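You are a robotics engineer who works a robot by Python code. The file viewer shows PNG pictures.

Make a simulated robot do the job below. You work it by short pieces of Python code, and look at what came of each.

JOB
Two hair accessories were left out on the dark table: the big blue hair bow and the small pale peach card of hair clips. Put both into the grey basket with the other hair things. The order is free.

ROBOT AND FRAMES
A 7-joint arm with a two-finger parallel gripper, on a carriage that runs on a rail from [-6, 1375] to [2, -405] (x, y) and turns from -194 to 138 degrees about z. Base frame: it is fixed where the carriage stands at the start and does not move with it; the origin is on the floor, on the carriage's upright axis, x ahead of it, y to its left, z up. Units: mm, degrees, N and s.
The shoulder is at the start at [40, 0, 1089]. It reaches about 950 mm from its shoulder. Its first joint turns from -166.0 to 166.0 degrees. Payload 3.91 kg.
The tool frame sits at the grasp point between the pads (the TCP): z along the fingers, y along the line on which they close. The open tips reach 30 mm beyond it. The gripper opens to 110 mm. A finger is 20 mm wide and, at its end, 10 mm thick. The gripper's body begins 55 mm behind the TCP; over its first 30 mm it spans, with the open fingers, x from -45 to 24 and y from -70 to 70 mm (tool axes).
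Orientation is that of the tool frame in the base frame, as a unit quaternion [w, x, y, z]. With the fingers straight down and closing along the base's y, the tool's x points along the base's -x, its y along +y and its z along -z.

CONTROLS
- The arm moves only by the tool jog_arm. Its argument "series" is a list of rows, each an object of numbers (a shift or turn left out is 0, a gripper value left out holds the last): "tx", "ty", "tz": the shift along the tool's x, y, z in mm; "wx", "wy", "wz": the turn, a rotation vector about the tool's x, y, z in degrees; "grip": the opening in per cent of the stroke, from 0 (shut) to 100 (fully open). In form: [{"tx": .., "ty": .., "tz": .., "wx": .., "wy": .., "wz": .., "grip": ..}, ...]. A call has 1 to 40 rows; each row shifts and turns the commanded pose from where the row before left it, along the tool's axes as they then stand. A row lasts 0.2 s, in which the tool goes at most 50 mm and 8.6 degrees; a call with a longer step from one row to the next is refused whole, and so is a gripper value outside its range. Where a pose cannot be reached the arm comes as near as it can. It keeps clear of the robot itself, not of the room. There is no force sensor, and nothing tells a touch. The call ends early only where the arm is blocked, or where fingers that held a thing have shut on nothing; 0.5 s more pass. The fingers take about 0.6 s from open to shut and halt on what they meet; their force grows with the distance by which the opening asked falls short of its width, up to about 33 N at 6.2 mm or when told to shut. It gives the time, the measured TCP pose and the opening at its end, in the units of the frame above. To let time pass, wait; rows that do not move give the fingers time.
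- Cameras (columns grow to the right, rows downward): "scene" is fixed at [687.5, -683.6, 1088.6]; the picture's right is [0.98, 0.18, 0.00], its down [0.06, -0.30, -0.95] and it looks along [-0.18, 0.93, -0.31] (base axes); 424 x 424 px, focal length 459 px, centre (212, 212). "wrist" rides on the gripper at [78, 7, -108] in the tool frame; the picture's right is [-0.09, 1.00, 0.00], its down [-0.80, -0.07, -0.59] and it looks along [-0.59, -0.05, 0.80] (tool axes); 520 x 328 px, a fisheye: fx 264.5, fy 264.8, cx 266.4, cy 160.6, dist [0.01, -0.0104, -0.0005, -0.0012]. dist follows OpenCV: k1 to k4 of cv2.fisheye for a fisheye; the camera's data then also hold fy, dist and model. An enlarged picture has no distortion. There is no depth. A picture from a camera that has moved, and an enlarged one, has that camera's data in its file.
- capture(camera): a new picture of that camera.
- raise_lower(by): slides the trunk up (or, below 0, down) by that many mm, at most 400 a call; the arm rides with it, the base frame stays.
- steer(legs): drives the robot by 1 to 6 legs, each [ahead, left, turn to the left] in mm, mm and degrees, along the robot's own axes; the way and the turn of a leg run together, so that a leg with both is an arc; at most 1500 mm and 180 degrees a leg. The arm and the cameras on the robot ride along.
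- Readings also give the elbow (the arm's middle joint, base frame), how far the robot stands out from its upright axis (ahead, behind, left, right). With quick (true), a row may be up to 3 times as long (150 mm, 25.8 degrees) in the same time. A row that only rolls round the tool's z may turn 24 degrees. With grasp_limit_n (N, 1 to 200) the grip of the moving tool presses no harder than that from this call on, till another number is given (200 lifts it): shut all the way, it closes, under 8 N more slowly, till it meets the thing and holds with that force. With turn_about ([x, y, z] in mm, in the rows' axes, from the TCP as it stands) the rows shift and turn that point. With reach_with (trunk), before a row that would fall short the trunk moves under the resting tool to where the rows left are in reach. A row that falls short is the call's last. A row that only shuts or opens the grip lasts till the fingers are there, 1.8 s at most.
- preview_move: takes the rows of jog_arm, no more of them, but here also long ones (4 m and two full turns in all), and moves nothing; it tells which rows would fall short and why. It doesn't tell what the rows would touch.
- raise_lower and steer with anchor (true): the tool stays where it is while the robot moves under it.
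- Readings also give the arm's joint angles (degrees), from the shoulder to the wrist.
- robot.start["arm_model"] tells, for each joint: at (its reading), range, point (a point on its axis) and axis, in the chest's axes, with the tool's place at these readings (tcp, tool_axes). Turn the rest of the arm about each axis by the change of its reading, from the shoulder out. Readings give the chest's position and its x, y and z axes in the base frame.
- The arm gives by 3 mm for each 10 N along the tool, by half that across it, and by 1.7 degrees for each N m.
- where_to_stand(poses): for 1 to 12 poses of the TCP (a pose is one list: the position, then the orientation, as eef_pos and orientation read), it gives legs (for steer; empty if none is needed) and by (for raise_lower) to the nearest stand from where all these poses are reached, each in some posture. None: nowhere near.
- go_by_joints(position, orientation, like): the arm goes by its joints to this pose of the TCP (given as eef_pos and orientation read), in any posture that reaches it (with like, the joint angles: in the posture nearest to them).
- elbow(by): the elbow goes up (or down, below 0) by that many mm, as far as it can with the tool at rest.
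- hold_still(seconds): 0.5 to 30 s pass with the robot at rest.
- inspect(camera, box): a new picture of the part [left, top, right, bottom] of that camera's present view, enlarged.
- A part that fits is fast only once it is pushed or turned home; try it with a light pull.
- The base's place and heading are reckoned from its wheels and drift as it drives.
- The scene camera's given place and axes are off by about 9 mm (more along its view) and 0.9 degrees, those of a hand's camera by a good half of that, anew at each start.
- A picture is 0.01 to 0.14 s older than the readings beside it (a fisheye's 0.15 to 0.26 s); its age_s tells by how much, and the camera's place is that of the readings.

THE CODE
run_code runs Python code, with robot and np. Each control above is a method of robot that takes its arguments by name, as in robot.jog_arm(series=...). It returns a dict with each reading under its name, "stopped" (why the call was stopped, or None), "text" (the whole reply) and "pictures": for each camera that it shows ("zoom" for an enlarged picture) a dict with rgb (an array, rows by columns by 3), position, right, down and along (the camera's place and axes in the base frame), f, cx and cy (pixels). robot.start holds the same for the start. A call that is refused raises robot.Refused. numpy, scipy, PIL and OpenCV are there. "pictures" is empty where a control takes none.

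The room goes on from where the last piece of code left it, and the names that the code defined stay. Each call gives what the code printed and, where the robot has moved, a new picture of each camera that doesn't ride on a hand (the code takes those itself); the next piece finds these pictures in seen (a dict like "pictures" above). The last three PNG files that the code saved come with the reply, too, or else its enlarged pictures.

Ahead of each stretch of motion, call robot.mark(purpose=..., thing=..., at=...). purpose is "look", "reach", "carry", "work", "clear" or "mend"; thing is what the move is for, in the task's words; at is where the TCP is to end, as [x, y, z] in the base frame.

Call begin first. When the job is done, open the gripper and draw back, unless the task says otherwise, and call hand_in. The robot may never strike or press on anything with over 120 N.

Request:
begin()

```text
The code runs in /workdir/runs/start0.
time: 0.0
eef_pos: [564.2, 21.0, 1118.1]
orientation: [0.0, -0.001, 1.0, 0.0]
finger_gap: 110.0
joint angles: [11.7, 22.7, 18.4, 91.0, -7.6, 67.6, 8.3]
elbow: [219.3, -24.7, 1426.6]
trunk travel left (down, up): [-534.0, 56.0]
robot x, y, heading: [3.8, 2.2, -0.0]
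stands out: [608.0, 209.0, 1585.0, 616.0]
chest position: [-0.0, -0.3, 1089.7]
chest axes: [[1.0, 0.0, 0.0], [0.0, 1.0, 0.0], [0.0, 0.0, 1.0]]
at 0 s; pictures: scene
```

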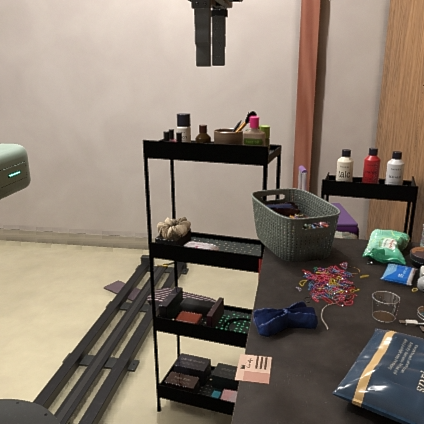

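```python
from PIL import Image
print(robot.start.keys())
print(robot.start['text'])
print(robot.start['arm_model'])
def save(p,name,scale=1):
    im=Image.fromarray(p['rgb'])
    if scale!=1: im=im.resize((int(im.width*scale),int(im.height*scale)),Image.LANCZOS)
    im.save(name)
s=robot.capture(camera='scene'); S0=s['pictures']['scene']; save(S0,'s0.png',2)
w=robot.capture(camera='wrist'); W0=w['pictures']['wrist']; save(W0,'w0.png',2)
print({k:v for k,v in S0.items() if k!='rgb'})
print({k:v for k,v in W0.items() if k!='rgb'})
z=robot.inspect(camera='scene',box=[215,270,345,400]); Z0=z['pictures']['zoom']; save(Z0,'z0.png',1)
print({k:v for k,v in Z0.items() if k!='rgb'},Z0['rgb'].shape)
```

```text
dict_keys(['stopped', 'text', 'time', 'eef_pos', 'orientation', 'finger_gap', 'joint angles', 'elbow', 'trunk travel left (down, up)', 'robot x, y, heading', 'stands out', 'chest position', 'chest axes', 'pictures', 'arm_model'])
time: 0.0
eef_pos: [564.2, 21.0, 1118.1]
orientation: [0.0, -0.001, 1.0, 0.0]
finger_gap: 110.0
joint angles: [11.7, 22.7, 18.4, 91.0, -7.6, 67.6, 8.3]
elbow: [219.3, -24.7, 1426.6]
trunk travel left (down, up): [-534.0, 56.0]
robot x, y, heading: [3.8, 2.2, -0.0]
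stands out: [608.0, 209.0, 1585.0, 616.0]
chest position: [-0.0, -0.3, 1089.7]
chest axes: [[1.0, 0.0, 0.0], [0.0, 1.0, 0.0], [0.0, 0.0, 1.0]]
{'at': [11.67, 22.71, 18.42, 90.96, -7.6, 67.55, 8.34], 'range': [[-164.0, 164.0], [-84.0, 118.0], [-147.0, 147.0], [2.0, 147.0], [-164.0, 164.0], [-115.0, 115.0], [-172.0, 172.0]], 'point': [[40.0, 0.0, -160.0], [40.0, 0.0, 0.0], [83.1, -8.9, 105.2], [218.5, -24.7, 336.7], [338.7, -12.1, 327.4], [562.6, 20.6, 233.9], [562.6, 20.6, 163.9]], 'axis': [[0.0, 0.0, -1.0], [0.2022, 0.9793, 0.0], [0.3781, -0.0781, 0.9225], [-0.0936, 0.9881, 0.122], [0.9146, 0.1338, -0.3817], [-0.1449, 0.9895, -0.0003], [0.0002, -0.0002, -1.0]], 'slides': [False, False, False, False, False, False, False], 'tcp': [562.6, 20.6, 28.9], 'tool_axes': [[-1.0, 0.0002, -0.0002], [0.0002, 1.0, -0.0002], [0.0002, -0.0002, -1.0]]}
{'position': array([ 687.5, -683.6, 1088.6]), 'right': array([0.9829, 0.1844, 0.    ]), 'down': array([ 0.057 , -0.3036, -0.9511]), 'along': array([-0.1754,  0.9348, -0.3089]), 'f': 459.1, 'cx': 212.0, 'cy': 212.0, 'age_s': 0.055}
{'position': array([ 484.8,   28.4, 1225.8]), 'right': array([8.650e-02, 9.962e-01, 2.000e-04]), 'down': array([ 0.8013, -0.0697,  0.5943]), 'along': array([ 0.592 , -0.0513, -0.8043]), 'f': 264.5, 'cx': 266.4, 'cy': 160.6, 'fy': 264.8, 'dist': array([ 0.01  , -0.0104, -0.0005, -0.0012]), 'model': 'fisheye', 'age_s': 0.243}
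{'position': array([ 687.5, -683.6, 1088.6]), 'right': array([0.9829, 0.1844, 0.    ]), 'down': array([ 0.057 , -0.3036, -0.9511]), 'along': array([-0.1754,  0.9348, -0.3089]), 'f': 1497.4, 'cx': -9.8, 'cy': -189.2, 'age_s': 0.055} (424, 424, 3)
at 0 s; pictures: s0.png, w0.png, z0.png
```

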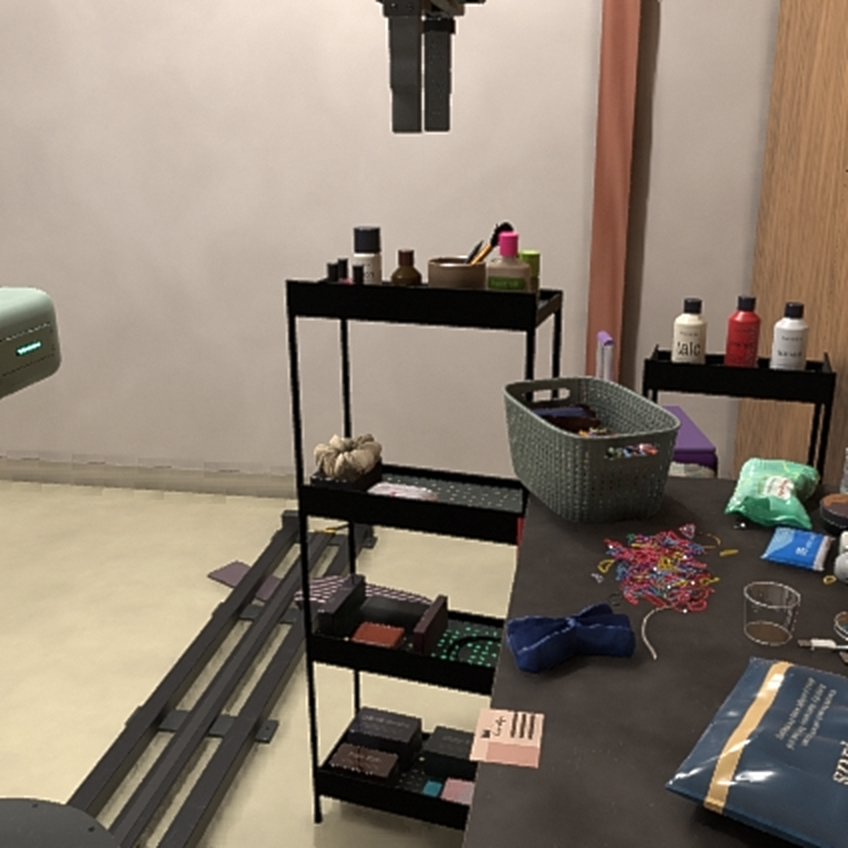

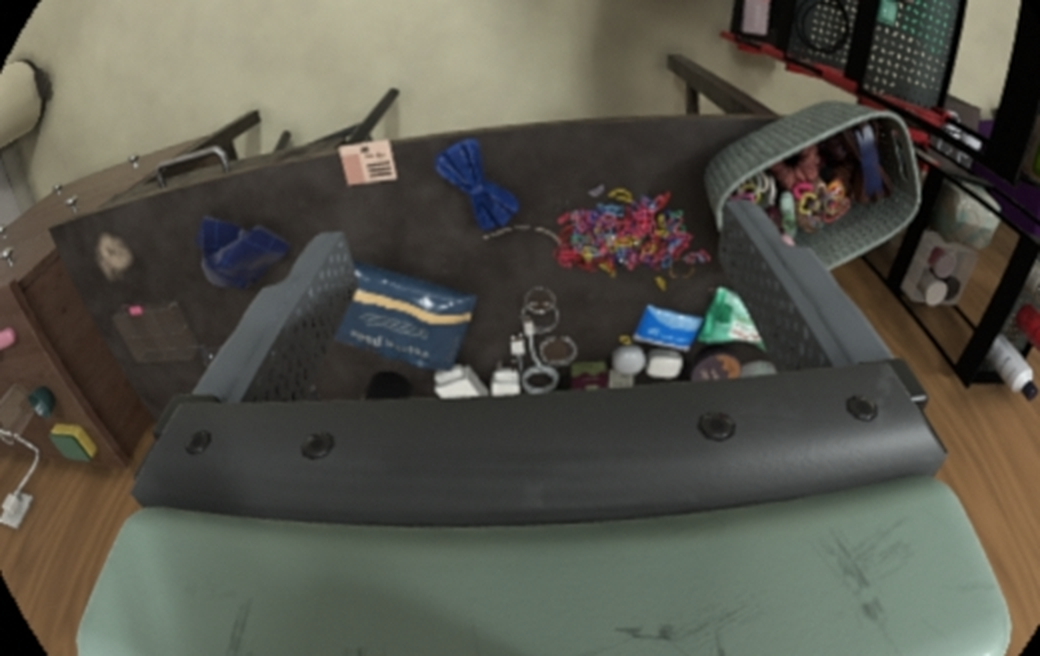

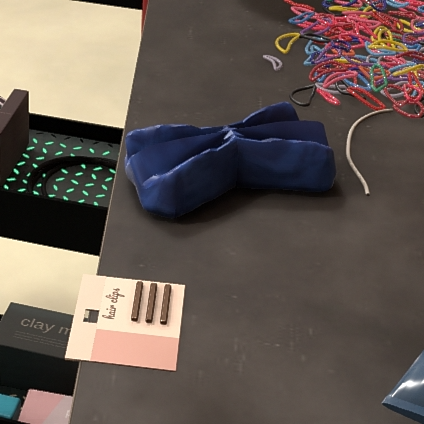

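```python
def zoom(cam,box,name,scale=2):
    z=robot.inspect(camera=cam,box=box)['pictures']['zoom']; save(z,name,scale); 
    print(name,{k:v for k,v in z.items() if k!='rgb'},z['rgb'].shape)
    return z
Zc=zoom('scene',[225,340,295,400],'zc.png')
Wc=zoom('wrist',[150,50,220,110],'wc.png')
Wb=zoom('wrist',[200,55,280,125],'wb.png')
```

```text
zc.png {'position': array([ 687.5, -683.6, 1088.6]), 'right': array([0.9829, 0.1844, 0.    ]), 'down': array([ 0.057 , -0.3036, -0.9511]), 'along': array([-0.1754,  0.9348, -0.3089]), 'f': 2780.8, 'cx': -78.7, 'cy': -745.0, 'age_s': 0.055} (424, 424, 3)
wc.png {'position': array([ 484.8,   28.4, 1225.8]), 'right': array([8.650e-02, 9.962e-01, 2.000e-04]), 'down': array([ 0.8013, -0.0697,  0.5943]), 'along': array([ 0.592 , -0.0513, -0.8043]), 'f': 1611.6, 'cx': 809.1, 'cy': 801.2, 'age_s': 0.243} (520, 520, 3)
wb.png {'position': array([ 484.8,   28.4, 1225.8]), 'right': array([8.650e-02, 9.962e-01, 2.000e-04]), 'down': array([ 0.8013, -0.0697,  0.5943]), 'along': array([ 0.592 , -0.0513, -0.8043]), 'f': 1599.4, 'cx': 433.3, 'cy': 712.1, 'age_s': 0.243} (520, 520, 3)
at 0 s; pictures: zc.png, wc.png, wb.png
```

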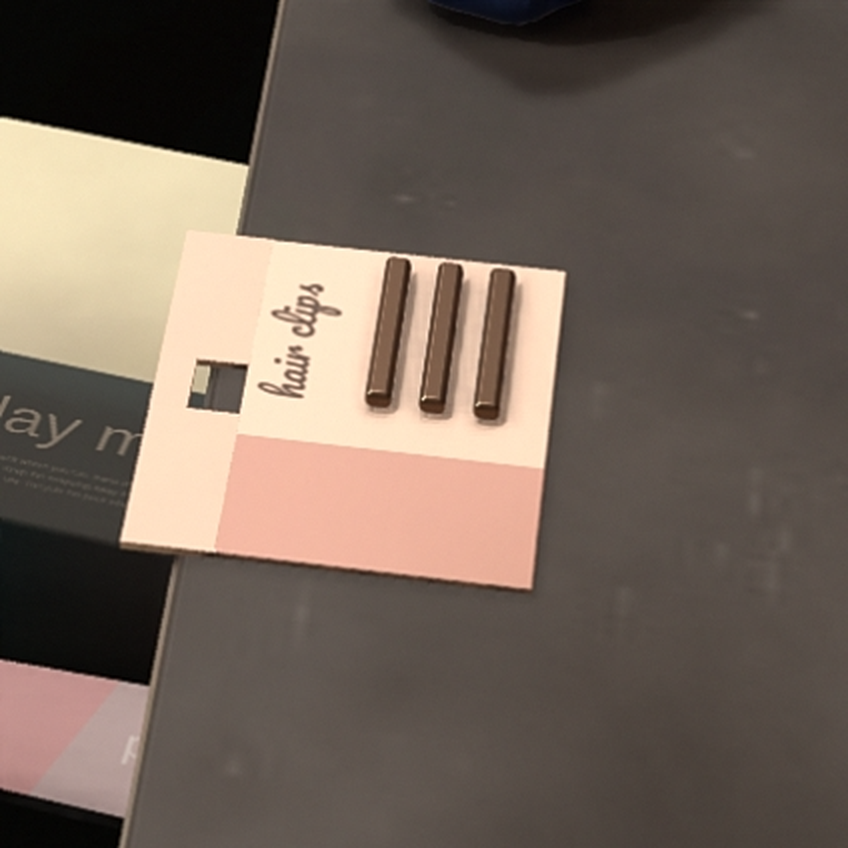

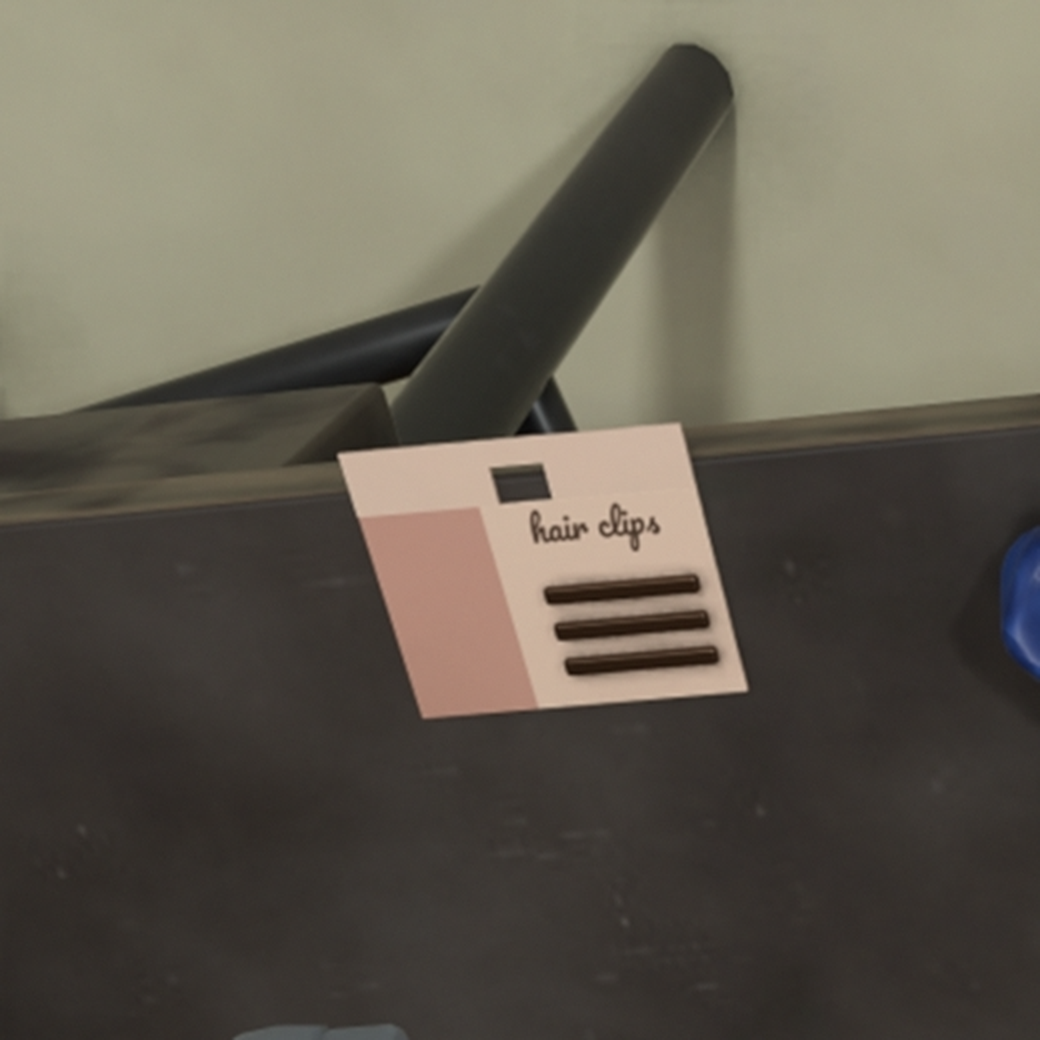

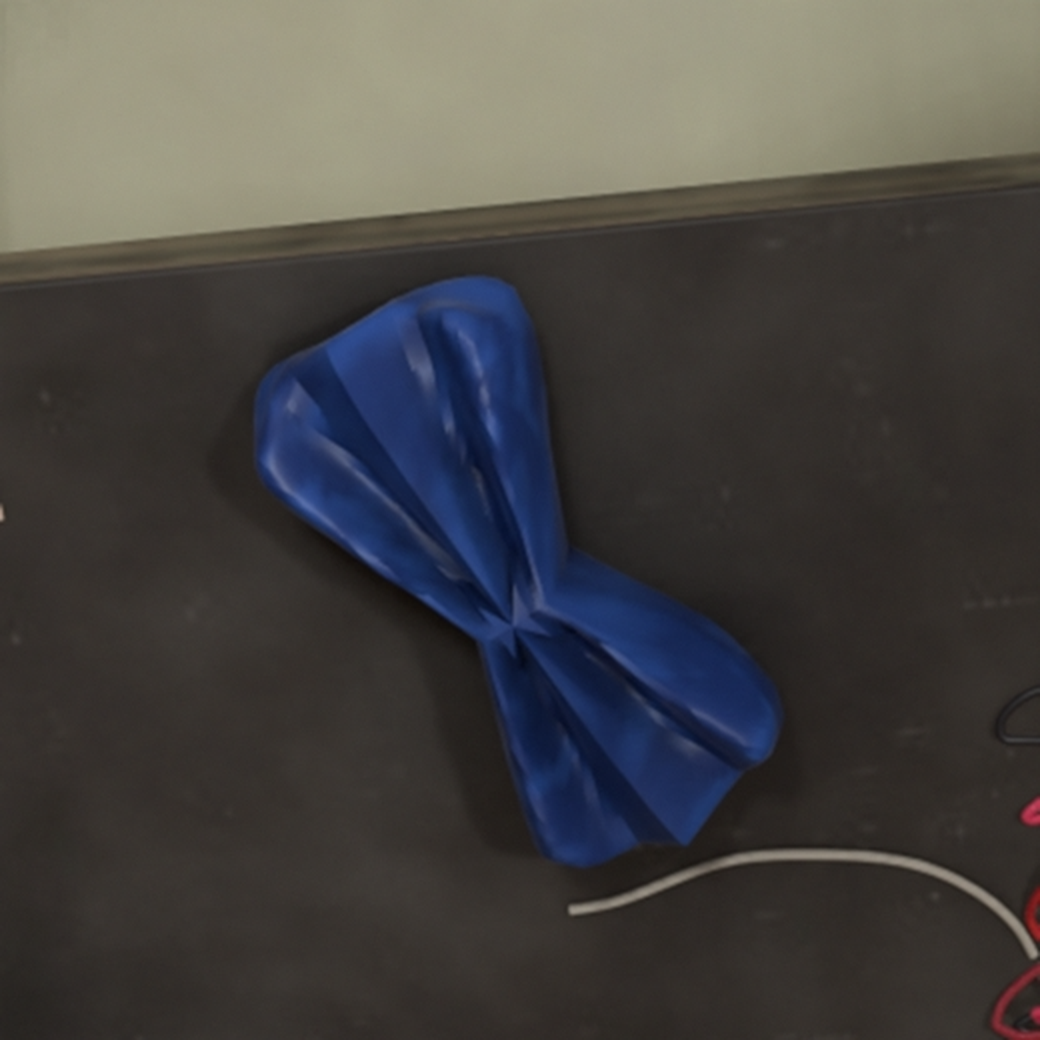

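```python
import cv2
np.set_printoptions(precision=1,suppress=True)
def ray(p,u,v,s=1):
    u=u/s; v=v/s
    if p.get('model')=='fisheye':
        K=np.array([[p['f'],0,p['cx']],[0,p['fy'],p['cy']],[0,0,1]])
        x,y=cv2.fisheye.undistortPoints(np.array([[[u,v]]],float),K,np.array(p['dist']))[0,0]
    else:
        x=(u-p['cx'])/p['f']; y=(v-p['cy'])/p['f']
    d=p['along']+x*p['right']+y*p['down']
    return np.array(p['position'],float),d/np.linalg.norm(d)
def tri(*rays):
    A=np.zeros((3,3));b=np.zeros(3)
    for o,d in rays:
        M=np.eye(3)-np.outer(d,d);A+=M;b+=M@o
    X=np.linalg.solve(A,b)
    return X,np.array([np.linalg.norm(np.cross(X-o,d)) for o,d in rays])
def onz(r,z):
    o,d=r; return o+d*(z-o[2])/d[2]
def proj(p,X,s=1):
    d=np.array(X,float)-p['position']; c=np.array([d@p['right'],d@p['down'],d@p['along']])
    if p.get('model')=='fisheye':
        K=np.array([[p['f'],0,p['cx']],[0,p['fy'],p['cy']],[0,0,1]])
        return cv2.fisheye.distortPoints(np.array([[c[:2]/c[2]]]),K,np.array(p['dist']))[0,0]*s
    return np.array([p['cx']+p['f']*c[0]/c[2],p['cy']+p['f']*c[1]/c[2]])*s
cs=[((121,543),(338,453)),((187,231),(680,423)),((566,271),(748,690)),((532,587),(423,718))]
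for a,b in cs:
    print(tri(ray(Zc,*a,2),ray(Wc,*b,2)))
print('bow knot',tri(ray(Z0,229,132),ray(Wb,515,622,2)))
print('string end',tri(ray(Z0,367,193),ray(Wb,571,910,2)))
Zk=zoom('scene',[245,175,345,270],'zk.png')
Wk=zoom('wrist',[345,40,470,145],'wk.png')
Zb=zoom('scene',[245,280,325,355],'zb.png')
```

```text
(array([ 625.3, -190.1,  699.8]), array([0.2, 0.2]))
(array([ 625.3, -134.2,  699.8]), array([0.3, 0.3]))
(array([ 669.1, -134.1,  700.2]), array([0.4, 0.4]))
(array([ 669. , -189.8,  700.3]), array([0.4, 0.4]))
bow knot (array([683.9, -46.9, 725.8]), array([1., 1.]))
string end (array([749. , -48.7, 701.5]), array([0.9, 0.9]))
zk.png {'position': array([ 687.5, -683.6, 1088.6]), 'right': array([1. , 0.2, 0. ]), 'down': array([ 0.1, -0.3, -1. ]), 'along': array([-0.2,  0.9, -0.3]), 'f': 1946.6, 'cx': -139.9, 'cy': 167.5, 'age_s': 0.055} (424, 424, 3)
wk.png {'position': array([ 484.8,   28.4, 1225.8]), 'right': array([0.1, 1. , 0. ]), 'down': array([ 0.8, -0.1,  0.6]), 'along': array([ 0.6, -0.1, -0.8]), 'f': 680.3, 'cx': -208.7, 'cy': 495.9, 'age_s': 0.243} (520, 520, 3)
zb.png {'position': array([ 687.5, -683.6, 1088.6]), 'right': array([1. , 0.2, 0. ]), 'down': array([ 0.1, -0.3, -1. ]), 'along': array([-0.2,  0.9, -0.3]), 'f': 2433.2, 'cx': -174.9, 'cy': -347.1, 'age_s': 0.055} (424, 424, 3)
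at 0 s; pictures: zk.png, wk.png, zb.png
```

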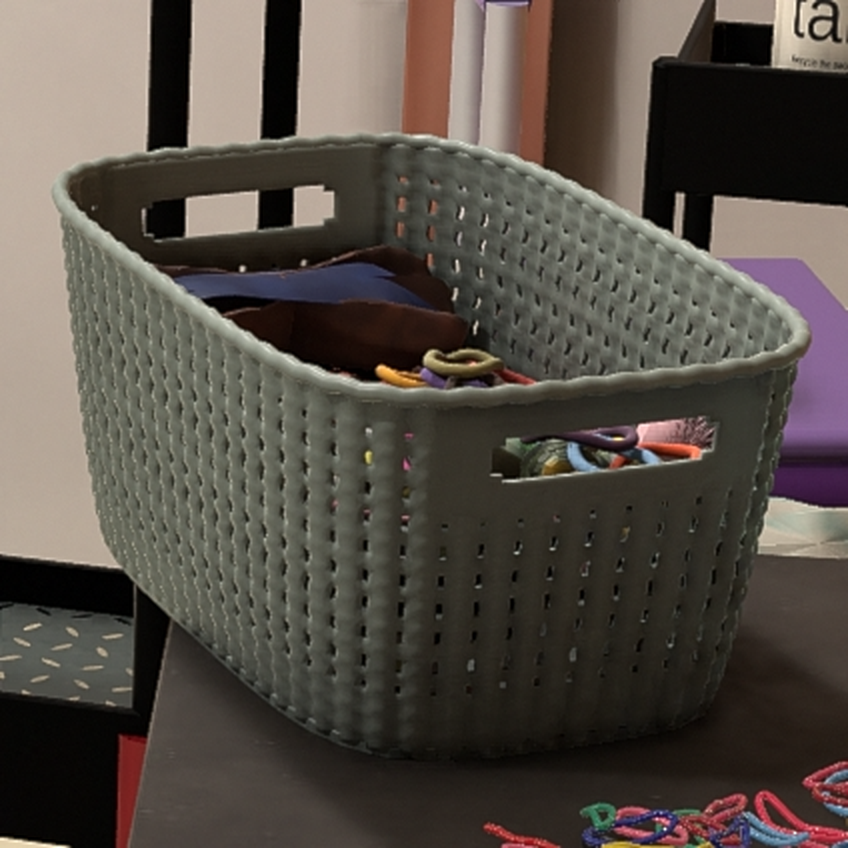

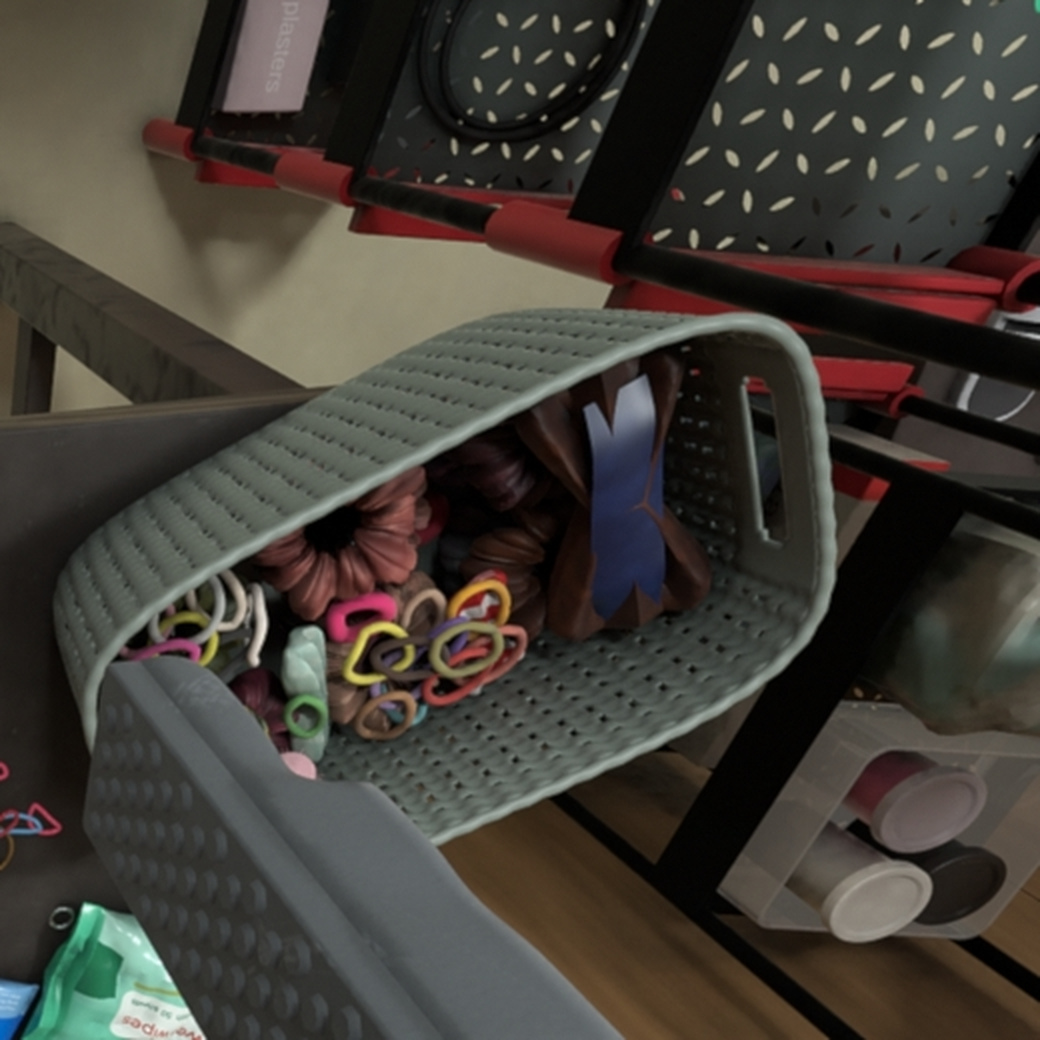

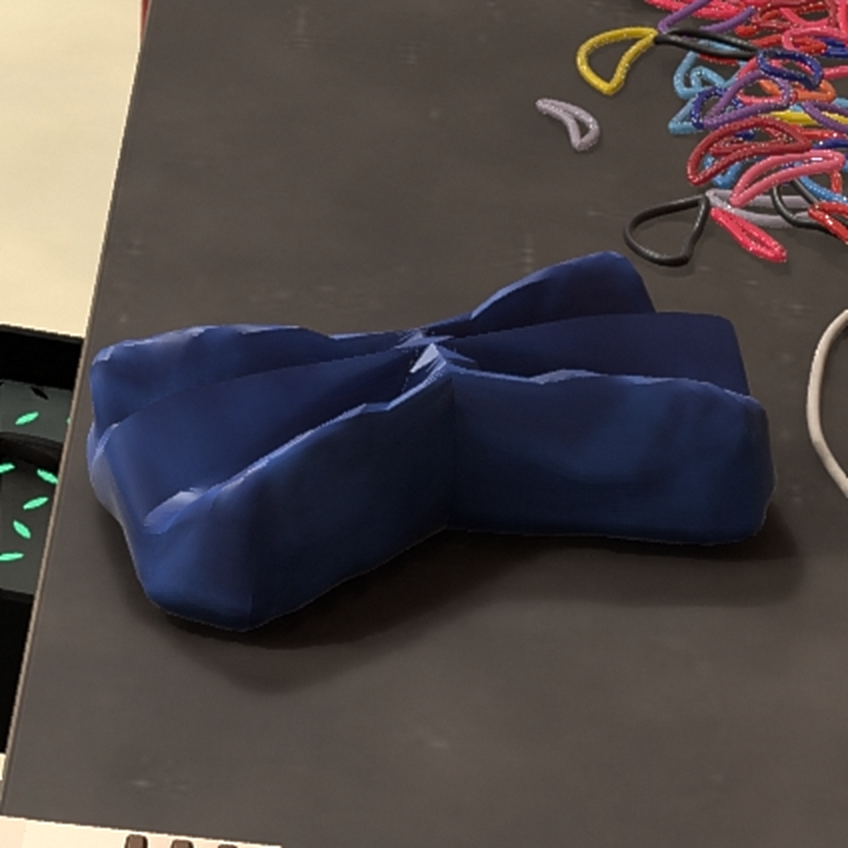

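```python
rimS=[(58,190),(80,166),(160,153),(270,146),(380,138),(450,148),(540,178),(640,228),(740,280),(800,325),(795,352),(720,370),(600,385),(500,396),(410,398),(340,383),(260,350),(180,298),(110,245)]
rimW=[(92,700),(110,645),(180,592),(300,522),(420,452),(560,380),(660,338),(740,322),(790,340),(815,400),(826,500),(826,590),(800,650),(720,705),(600,765),(500,810),(440,838)]
import matplotlib; matplotlib.use('Agg')
import matplotlib.pyplot as plt
fig,ax=plt.subplots(1,3,figsize=(15,7))
for a,z in zip(ax,[800,810,820]):
    A=np.array([onz(ray(Zk,*p,2),z) for p in rimS]);B=np.array([onz(ray(Wk,*p,2),z) for p in rimW])
    a.plot(A[:,0],A[:,1],'r.-');a.plot(B[:,0],B[:,1],'b.-');a.set_aspect('equal');a.set_title(str(z));a.grid()
plt.savefig('rim.png',dpi=70)
print('olive ring',tri(ray(Zk,462,360,2),ray(Wk,467,648,2)))
print('orange ring',tri(ray(Zk,405,374,2),ray(Wk,480,603,2)))
print('blue ribbon',tri(ray(Zk,380,268,2),ray(Wk,660,598,2)))
print('edge',[onz(ray(Zc,*p,2),699) for p in [(281,0),(240,232),(172,560),(120,845)]])
print('edge',[onz(ray(Wc,*p,2),699) for p in [(0,523),(345,492),(700,459),(1040,425)]])
print('bow',[onz(ray(Wb,*p,2),716) for p in [(258,440),(270,375),(480,278),(520,295),(780,720),(760,762),(685,843),(560,862),(482,642),(568,550)]])
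```

```text
Traceback (most recent call last):
  File "code4", line 3, in <module>
    import matplotlib; matplotlib.use('Agg')
    ^^^^^^^^^^^^^^^^^
ModuleNotFoundError: No module named 'matplotlib'
at 0 s; pictures: none, as the robot has not moved
```

```python
def ortho(p,z,x0,x1,y0,y1,res=3):
    # top view: columns = +x, rows = -y
    xs=np.arange(x0,x1,1/res);ys=np.arange(y1,y0,-1/res)
    X,Y=np.meshgrid(xs,ys);D=np.stack([X,Y,np.full_like(X,z)],-1)-p['position']
    c=np.stack([D@p['right'],D@p['down'],D@p['along']],-1)
    n=c[...,:2]/c[...,2:]
    if p.get('model')=='fisheye':
        K=np.array([[p['f'],0,p['cx']],[0,p['fy'],p['cy']],[0,0,1]])
        uv=cv2.fisheye.distortPoints(n.reshape(1,-1,2),K,np.array(p['dist'])).reshape(n.shape)
    else: uv=n*p['f']+[p['cx'],p['cy']]
    im=cv2.remap(p['rgb'],(uv[...,0]-.5).astype('f'),(uv[...,1]-.5).astype('f'),cv2.INTER_CUBIC)
    for x in range(int(np.ceil(x0/50))*50,x1,50):
        cv2.line(im,(int((x-x0)*res),0),(int((x-x0)*res),im.shape[0]),(255,255,0),1);cv2.putText(im,str(x),(int((x-x0)*res)+2,14),0,.45,(255,255,0))
    for y in range(int(np.ceil(y0/50))*50,y1,50):
        cv2.line(im,(0,int((y1-y)*res)),(im.shape[1],int((y1-y)*res)),(255,255,0),1);cv2.putText(im,str(y),(2,int((y1-y)*res)-2),0,.45,(255,255,0))
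    return im
ims=[]
for z in [800,810,820]:
    im=np.full((700,500,3),255,np.uint8)
    for P,pts,c in [(Zk,rimS,(255,0,0)),(Wk,rimW,(0,0,255))]:
        A=np.array([onz(ray(P,*p,2),z) for p in pts])
        cv2.polylines(im,[np.stack([(A[:,0]-570)*2,(480-A[:,1])*2],-1).astype(np.int32)],False,c,1)
    ims.append(im)
Image.fromarray(np.hstack(ims)).save('rim.png')
Image.fromarray(np.hstack([ortho(Zk,810,560,820,130,480,2),ortho(Wk,810,560,820,130,480,2)])).save('o.png')
print('olive ring',tri(ray(Zk,462,360,2),ray(Wk,467,648,2)))
print('orange ring',tri(ray(Zk,405,374,2),ray(Wk,480,603,2)))
print('blue ribbon',tri(ray(Zk,380,268,2),ray(Wk,660,598,2)))
print('edge',[onz(ray(Zc,*p,2),699) for p in [(281,0),(240,232),(172,560),(120,845)]])
print('edge',[onz(ray(Wc,*p,2),699) for p in [(0,523),(345,492),(700,459),(1040,425)]])
print('bow',[onz(ray(Wb,*p,2),716) for p in [(258,440),(270,375),(480,278),(520,295),(780,720),(760,762),(685,843),(560,862),(482,642),(568,550)]])
```

```text
olive ring (array([701.2, 327.4, 760.1]), array([1., 1.]))
orange ring (array([686.6, 330.6, 754.4]), array([1.4, 1.4]))
blue ribbon (array([680.3, 379.5, 770.6]), array([4.1, 4.1]))
edge [array([630.4, -83.7, 699. ]), array([ 631. , -132.2,  699. ]), array([ 630.7, -191. ,  699. ]), array([ 631.1, -234.4,  699. ])]
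edge [array([ 631.9, -248.9,  699. ]), array([ 631.9, -191.3,  699. ]), array([ 631.7, -132.7,  699. ]), array([631.2, -77.1, 699. ])]
bow [array([654.7, -84.9, 716. ]), array([644.5, -80.9, 716. ]), array([632.3, -45.1, 716. ]), array([635.5, -39.3, 716. ]), array([710.1,  -5.9, 716. ]), array([717.5, -10.1, 716. ]), array([731.5, -24.8, 716. ]), array([733.2, -47.1, 716. ]), array([691.8, -54.3, 716. ]), array([677.2, -37.6, 716. ])]
at 0 s; pictures: rim.png, o.png
```

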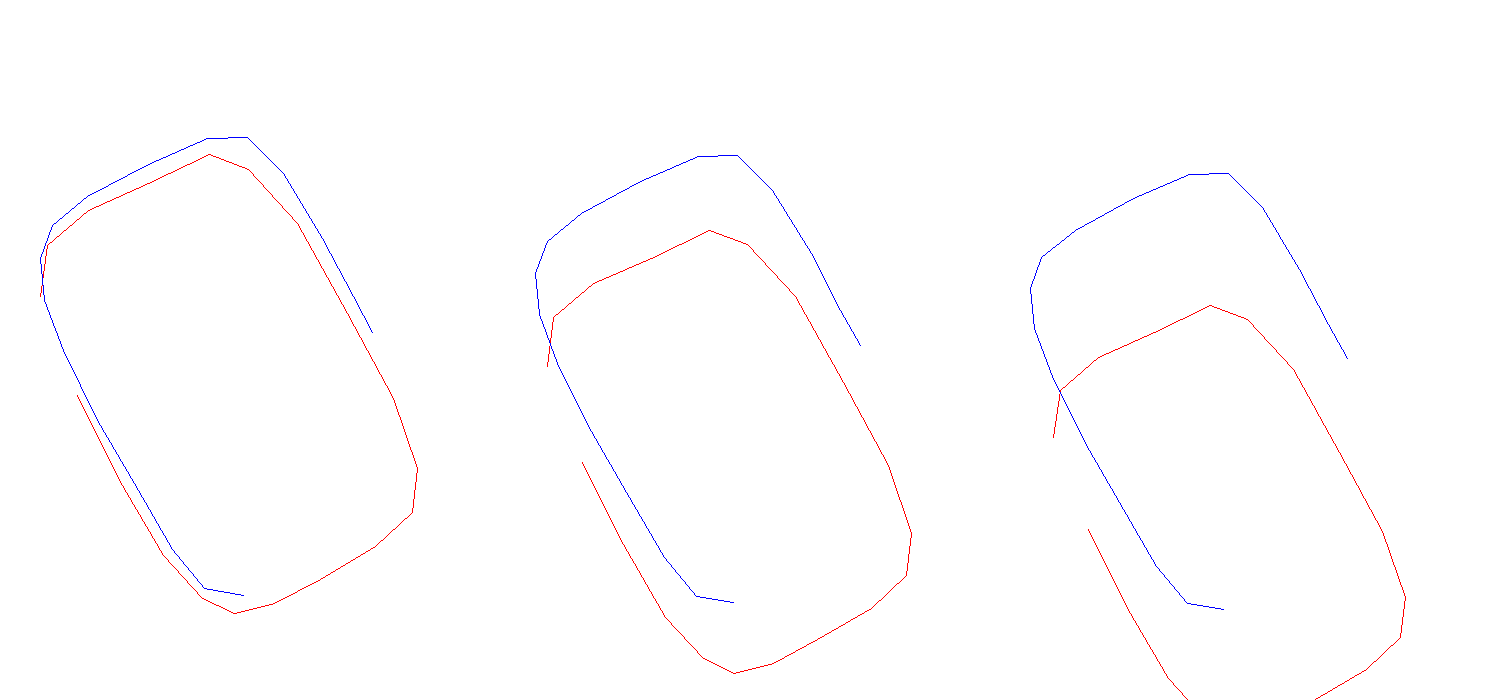

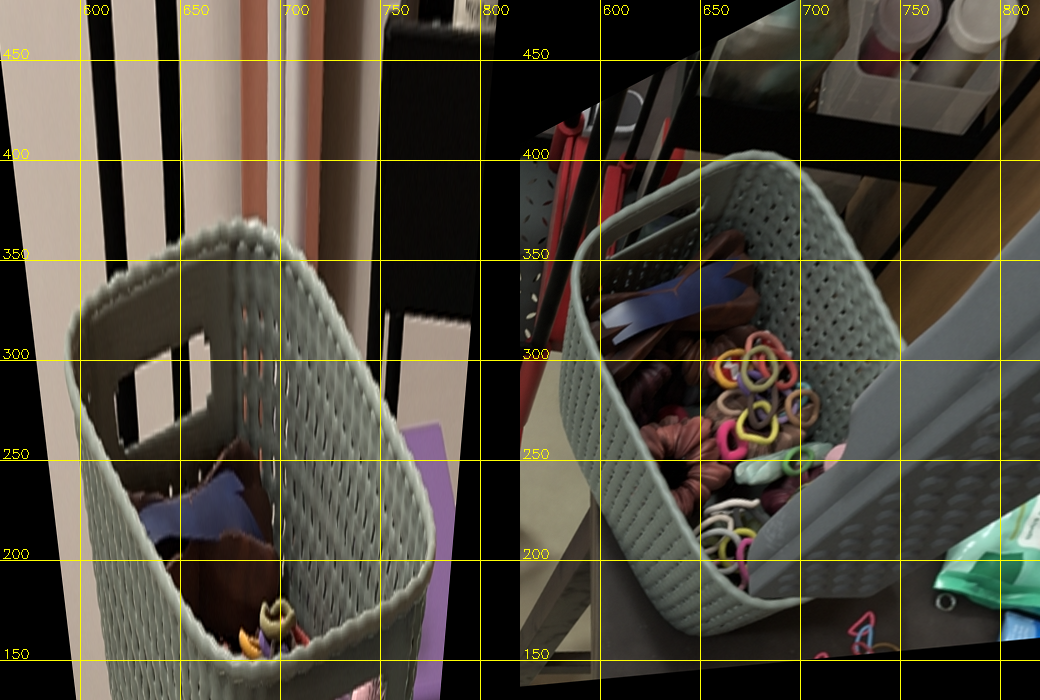

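```python
from scipy.spatial.transform import Rotation as Rot, Slerp
from scipy.interpolate import splprep,splev
R0=np.array([[-1,0,0],[0,1,0],[0,0,-1.]])
def Rz(a): return Rot.from_euler('z',a,degrees=True).as_matrix()
def Ry(a): return Rot.from_euler('y',a,degrees=True).as_matrix()
def q2R(q): return Rot.from_quat([q[1],q[2],q[3],q[0]]).as_matrix()
def R2q(R): x,y,z,w=Rot.from_matrix(R).as_quat(); return [w,x,y,z]
last=robot.start
def cur(): return np.array(last['eef_pos'],float),q2R(last['orientation'])
def bez(P,t):
    P=[np.array(p,float) for p in P]
    while len(P)>1: P=[(1-t)*a+t*b for a,b in zip(P[:-1],P[1:])]
    return P[0]
def plan(ctrl,R1,g=None,g0=None,vmax=42,wmax=7.5,start=None,rspan=(0,1),gspan=(0,.8),nmin=2,show=False):
    p0,Ra=start if start is not None else cur()
    P=[p0]+list(ctrl)
    ts=np.linspace(0,1,400);C=np.array([bez(P,t) for t in ts]);s=np.r_[0,np.cumsum(np.linalg.norm(np.diff(C,axis=0),axis=1))]
    sl=Slerp([0,1],Rot.from_matrix([Ra,R1]))
    if g0 is None: g0=last['finger_gap']/1.1
    for n in range(nmin,41):
        u=(np.arange(n)+.5)/n; v=np.minimum(1,np.minimum(u,1-u)/.25); f=np.cumsum(v)/v.sum()
        rows=[];p=p0;R=Ra;ok=True;pts=[]
        for a in f:
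            pn=np.array([np.interp(a*s[-1],s,C[:,k]) for k in range(3)])
            Rn=sl(np.clip((a-rspan[0])/(rspan[1]-rspan[0]),0,1)).as_matrix()
            d=R.T@(pn-p);w=Rot.from_matrix(R.T@Rn).as_rotvec(degrees=True)
            if np.linalg.norm(d)>vmax or np.linalg.norm(w)>wmax: ok=False;break
            r=dict(zip(['tx','ty','tz','wx','wy','wz'],map(float,[*d,*w])))
            if g is not None: r['grip']=float(np.clip(g0+(g-g0)*np.clip((a-gspan[0])/(gspan[1]-gspan[0]),0,1),0,100))
            rows.append(r);p=pn;R=Rn;pts.append(pn)
        if ok:
            if show: print(np.array(pts))
            return rows
    raise Exception('too long')
def jog(rows,**k):
    global last
    last=robot.jog_arm(series=rows,**k);print(last['text']);return last
Rb=Rz(24)@R0
r1=plan([[670,-40,1020],[683,-46,825]],Rb,g=52,show=True)
r2=plan([[683,-46,732]],Rb,start=(np.array([683,-46,825.]),Rb))
r3=plan([[683,-46,900],[700,100,880],[710,255,870]],Rz(29)@R0,start=(np.array([683,-46,732.]),Rb))
r4=plan([[710,255,780]],Rz(29)@R0,start=(np.array([710,255,870.]),Rz(29)@R0))
print(len(r1+r2+r3+r4))
print(robot.preview_move(series=r1+r2+r3+r4)['text'])
Zr=zoom('scene',[200,100,340,290],'zr.png')
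Wr=zoom('wrist',[400,0,520,140],'wr.png')
```

```text
[[ 569.1   18.2 1113.5]
 [ 583.3   10.  1098.8]
 [ 604.9   -2.4 1072.1]
 [ 625.7  -14.3 1039.7]
 [ 643.   -24.1 1004.8]
 [ 657.   -32.   967.9]
 [ 667.8  -37.9  929.6]
 [ 675.6  -42.2  890.3]
 [ 680.5  -44.8  854.1]
 [ 682.5  -45.8  832.3]
 [ 683.   -46.   825. ]]
30
every row is in reach
zr.png {'position': array([ 687.5, -683.6, 1088.6]), 'right': array([1. , 0.2, 0. ]), 'down': array([ 0.1, -0.3, -1. ]), 'along': array([-0.2,  0.9, -0.3]), 'f': 1024.5, 'cx': 82.6, 'cy': 249.9, 'age_s': 0.055} (424, 424, 3)
wr.png {'position': array([ 484.8,   28.4, 1225.8]), 'right': array([0.1, 1. , 0. ]), 'down': array([ 0.8, -0.1,  0.6]), 'along': array([ 0.6, -0.1, -0.8]), 'f': 252.5, 'cx': -21.7, 'cy': 541.3, 'age_s': 0.243} (520, 520, 3)
at 0 s; pictures: scene, zr.png, wr.png
```

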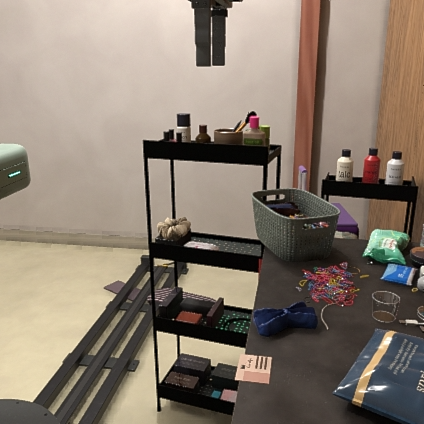

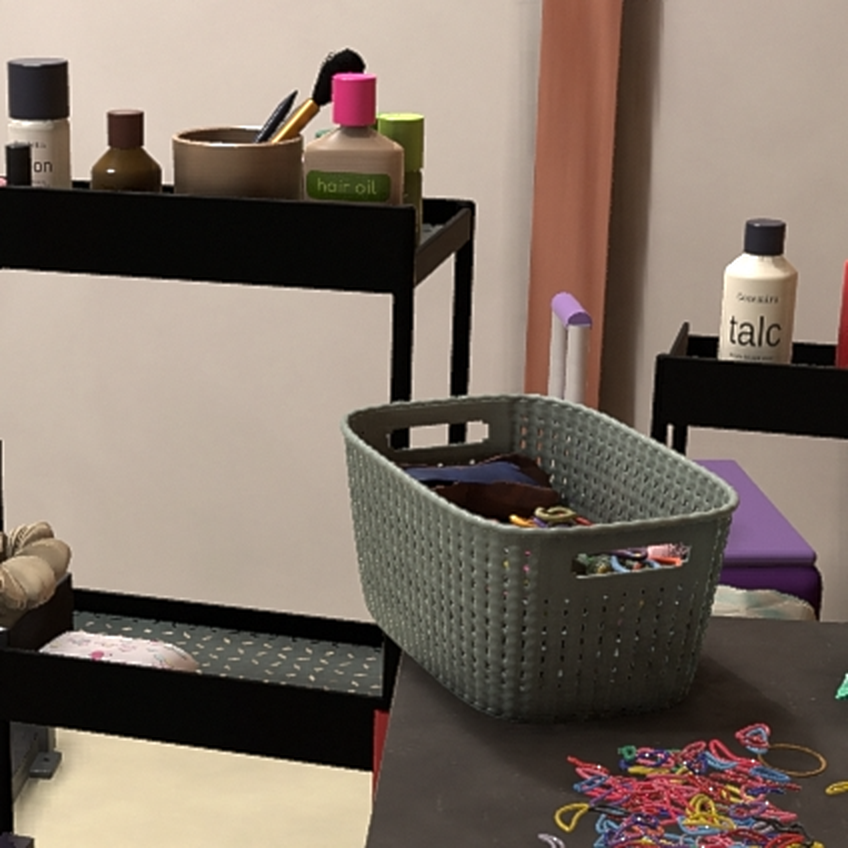

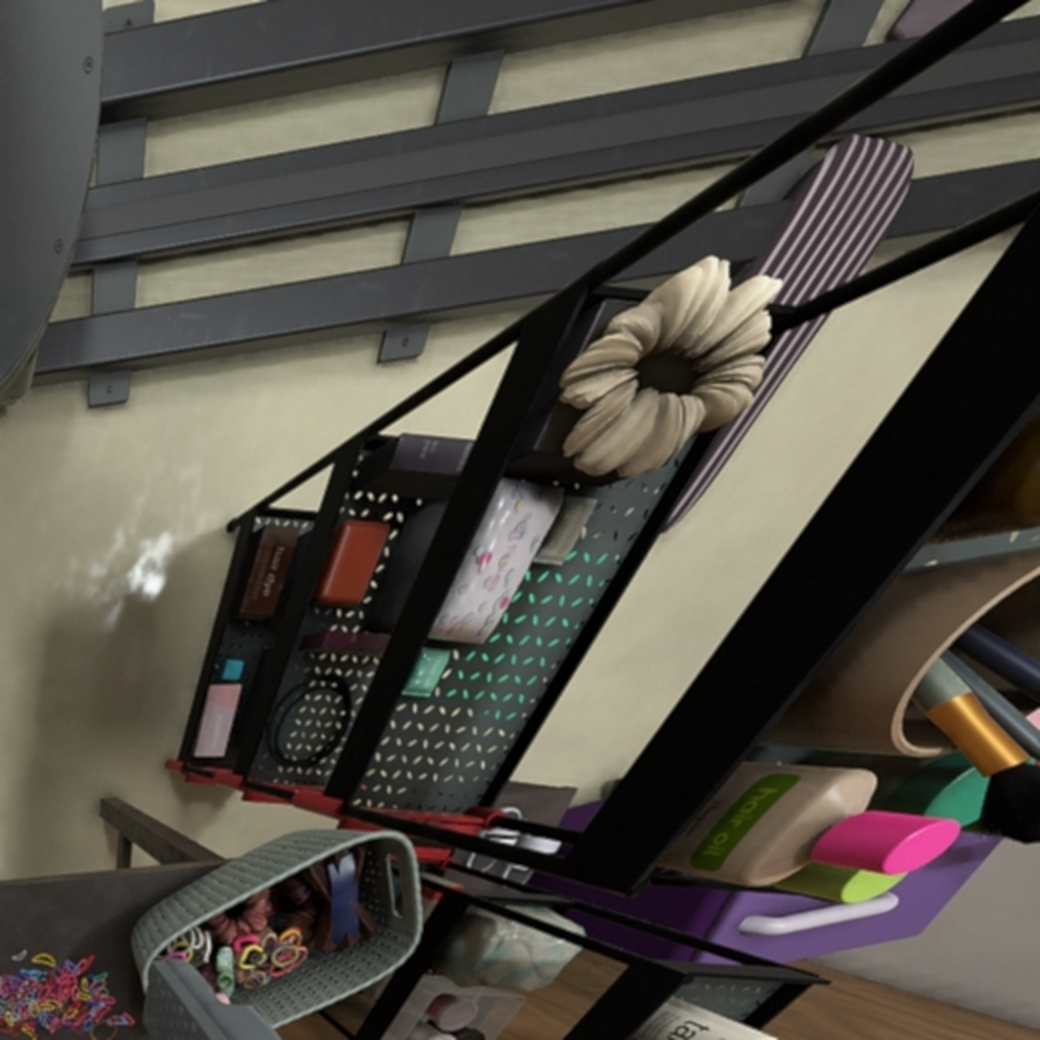

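```python
print('rack corner',tri(ray(Zr,414,207,2),ray(Wr,632,892,2)))
print('pink cap',tri(ray(Zr,354,75,2),ray(Wr,922,845,2)))
robot.mark(purpose='reach',thing='big blue hair bow',at=[683,-46,733])
jog(r1)
W1=robot.capture(camera='wrist')['pictures']['wrist'];save(W1,'w1.png',2)
print(proj(W1,[683,-46,720]),proj(W1,[647,-162,700]))
```

```text
rack corner (array([615.3, 451.2, 892.8]), array([0.7, 0.7]))
pink cap (array([576.8, 489.5, 960.1]), array([1.2, 1.2]))
time: 2.6
eef_pos: [682.1, -46.6, 824.1]
orientation: [-0.002, -0.204, 0.979, 0.001]
finger_gap: 57.6
joint angles: [13.0, 62.2, 15.8, 70.5, -18.2, 50.0, -17.1]
elbow: [387.0, -67.2, 1232.6]
joints allow a turn about the tool's z of: [230.0, -180.0]
trunk travel left (down, up): [-534.0, 56.0]
robot x, y, heading: [3.8, 2.2, -0.0]
stands out: [733.0, 209.0, 1585.0, 616.0]
chest position: [0.1, -0.3, 1089.7]
chest axes: [[1.0, 0.0, -0.0001], [0.0, 1.0, 0.0], [0.0001, 0.0, 1.0]]
[265.3  86.3] [153.2  10.3]
at 3 s; pictures: scene, w1.png
```

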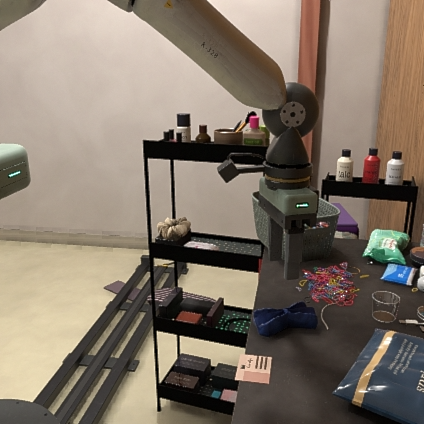

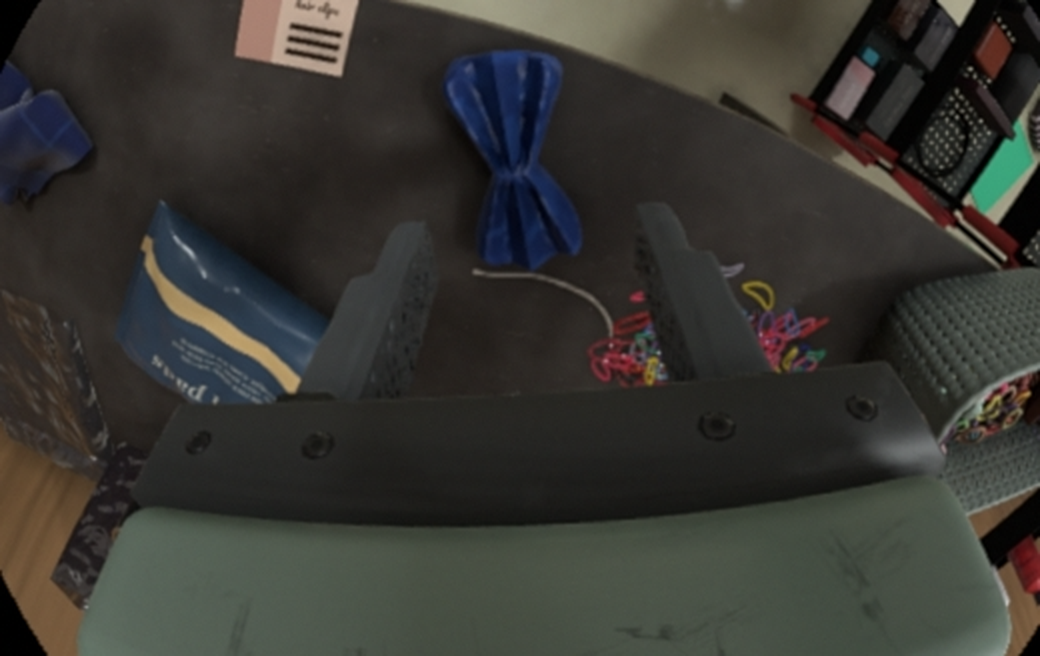

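```python
st1=last
W1b=zoom('wrist',[190,10,350,160],'w1b.png')
W1c=zoom('wrist',[110,0,190,60],'w1c.png')
Z1f=zoom('scene',[250,225,320,295],'z1f.png')
```

```text
w1b.png {'position': array([608.2, -70.7, 933.5]), 'right': array([-0.3,  0.9,  0. ]), 'down': array([0.8, 0.3, 0.6]), 'along': array([ 0.6,  0.2, -0.8]), 'f': 739.8, 'cx': 247.2, 'cy': 506.1, 'age_s': 0.217} (520, 520, 3)
w1c.png {'position': array([608.2, -70.7, 933.5]), 'right': array([-0.3,  0.9,  0. ]), 'down': array([0.8, 0.3, 0.6]), 'along': array([ 0.6,  0.2, -0.8]), 'f': 1093.3, 'cx': 861.3, 'cy': 926.1, 'age_s': 0.217} (520, 520, 3)
z1f.png {'position': array([ 687.5, -683.6, 1088.6]), 'right': array([1. , 0.2, 0. ]), 'down': array([ 0.1, -0.3, -1. ]), 'along': array([-0.2,  0.9, -0.3]), 'f': 2780.8, 'cx': -230.2, 'cy': -78.7, 'age_s': 0.062} (424, 424, 3)
at 3 s; pictures: w1b.png, w1c.png, z1f.png
```

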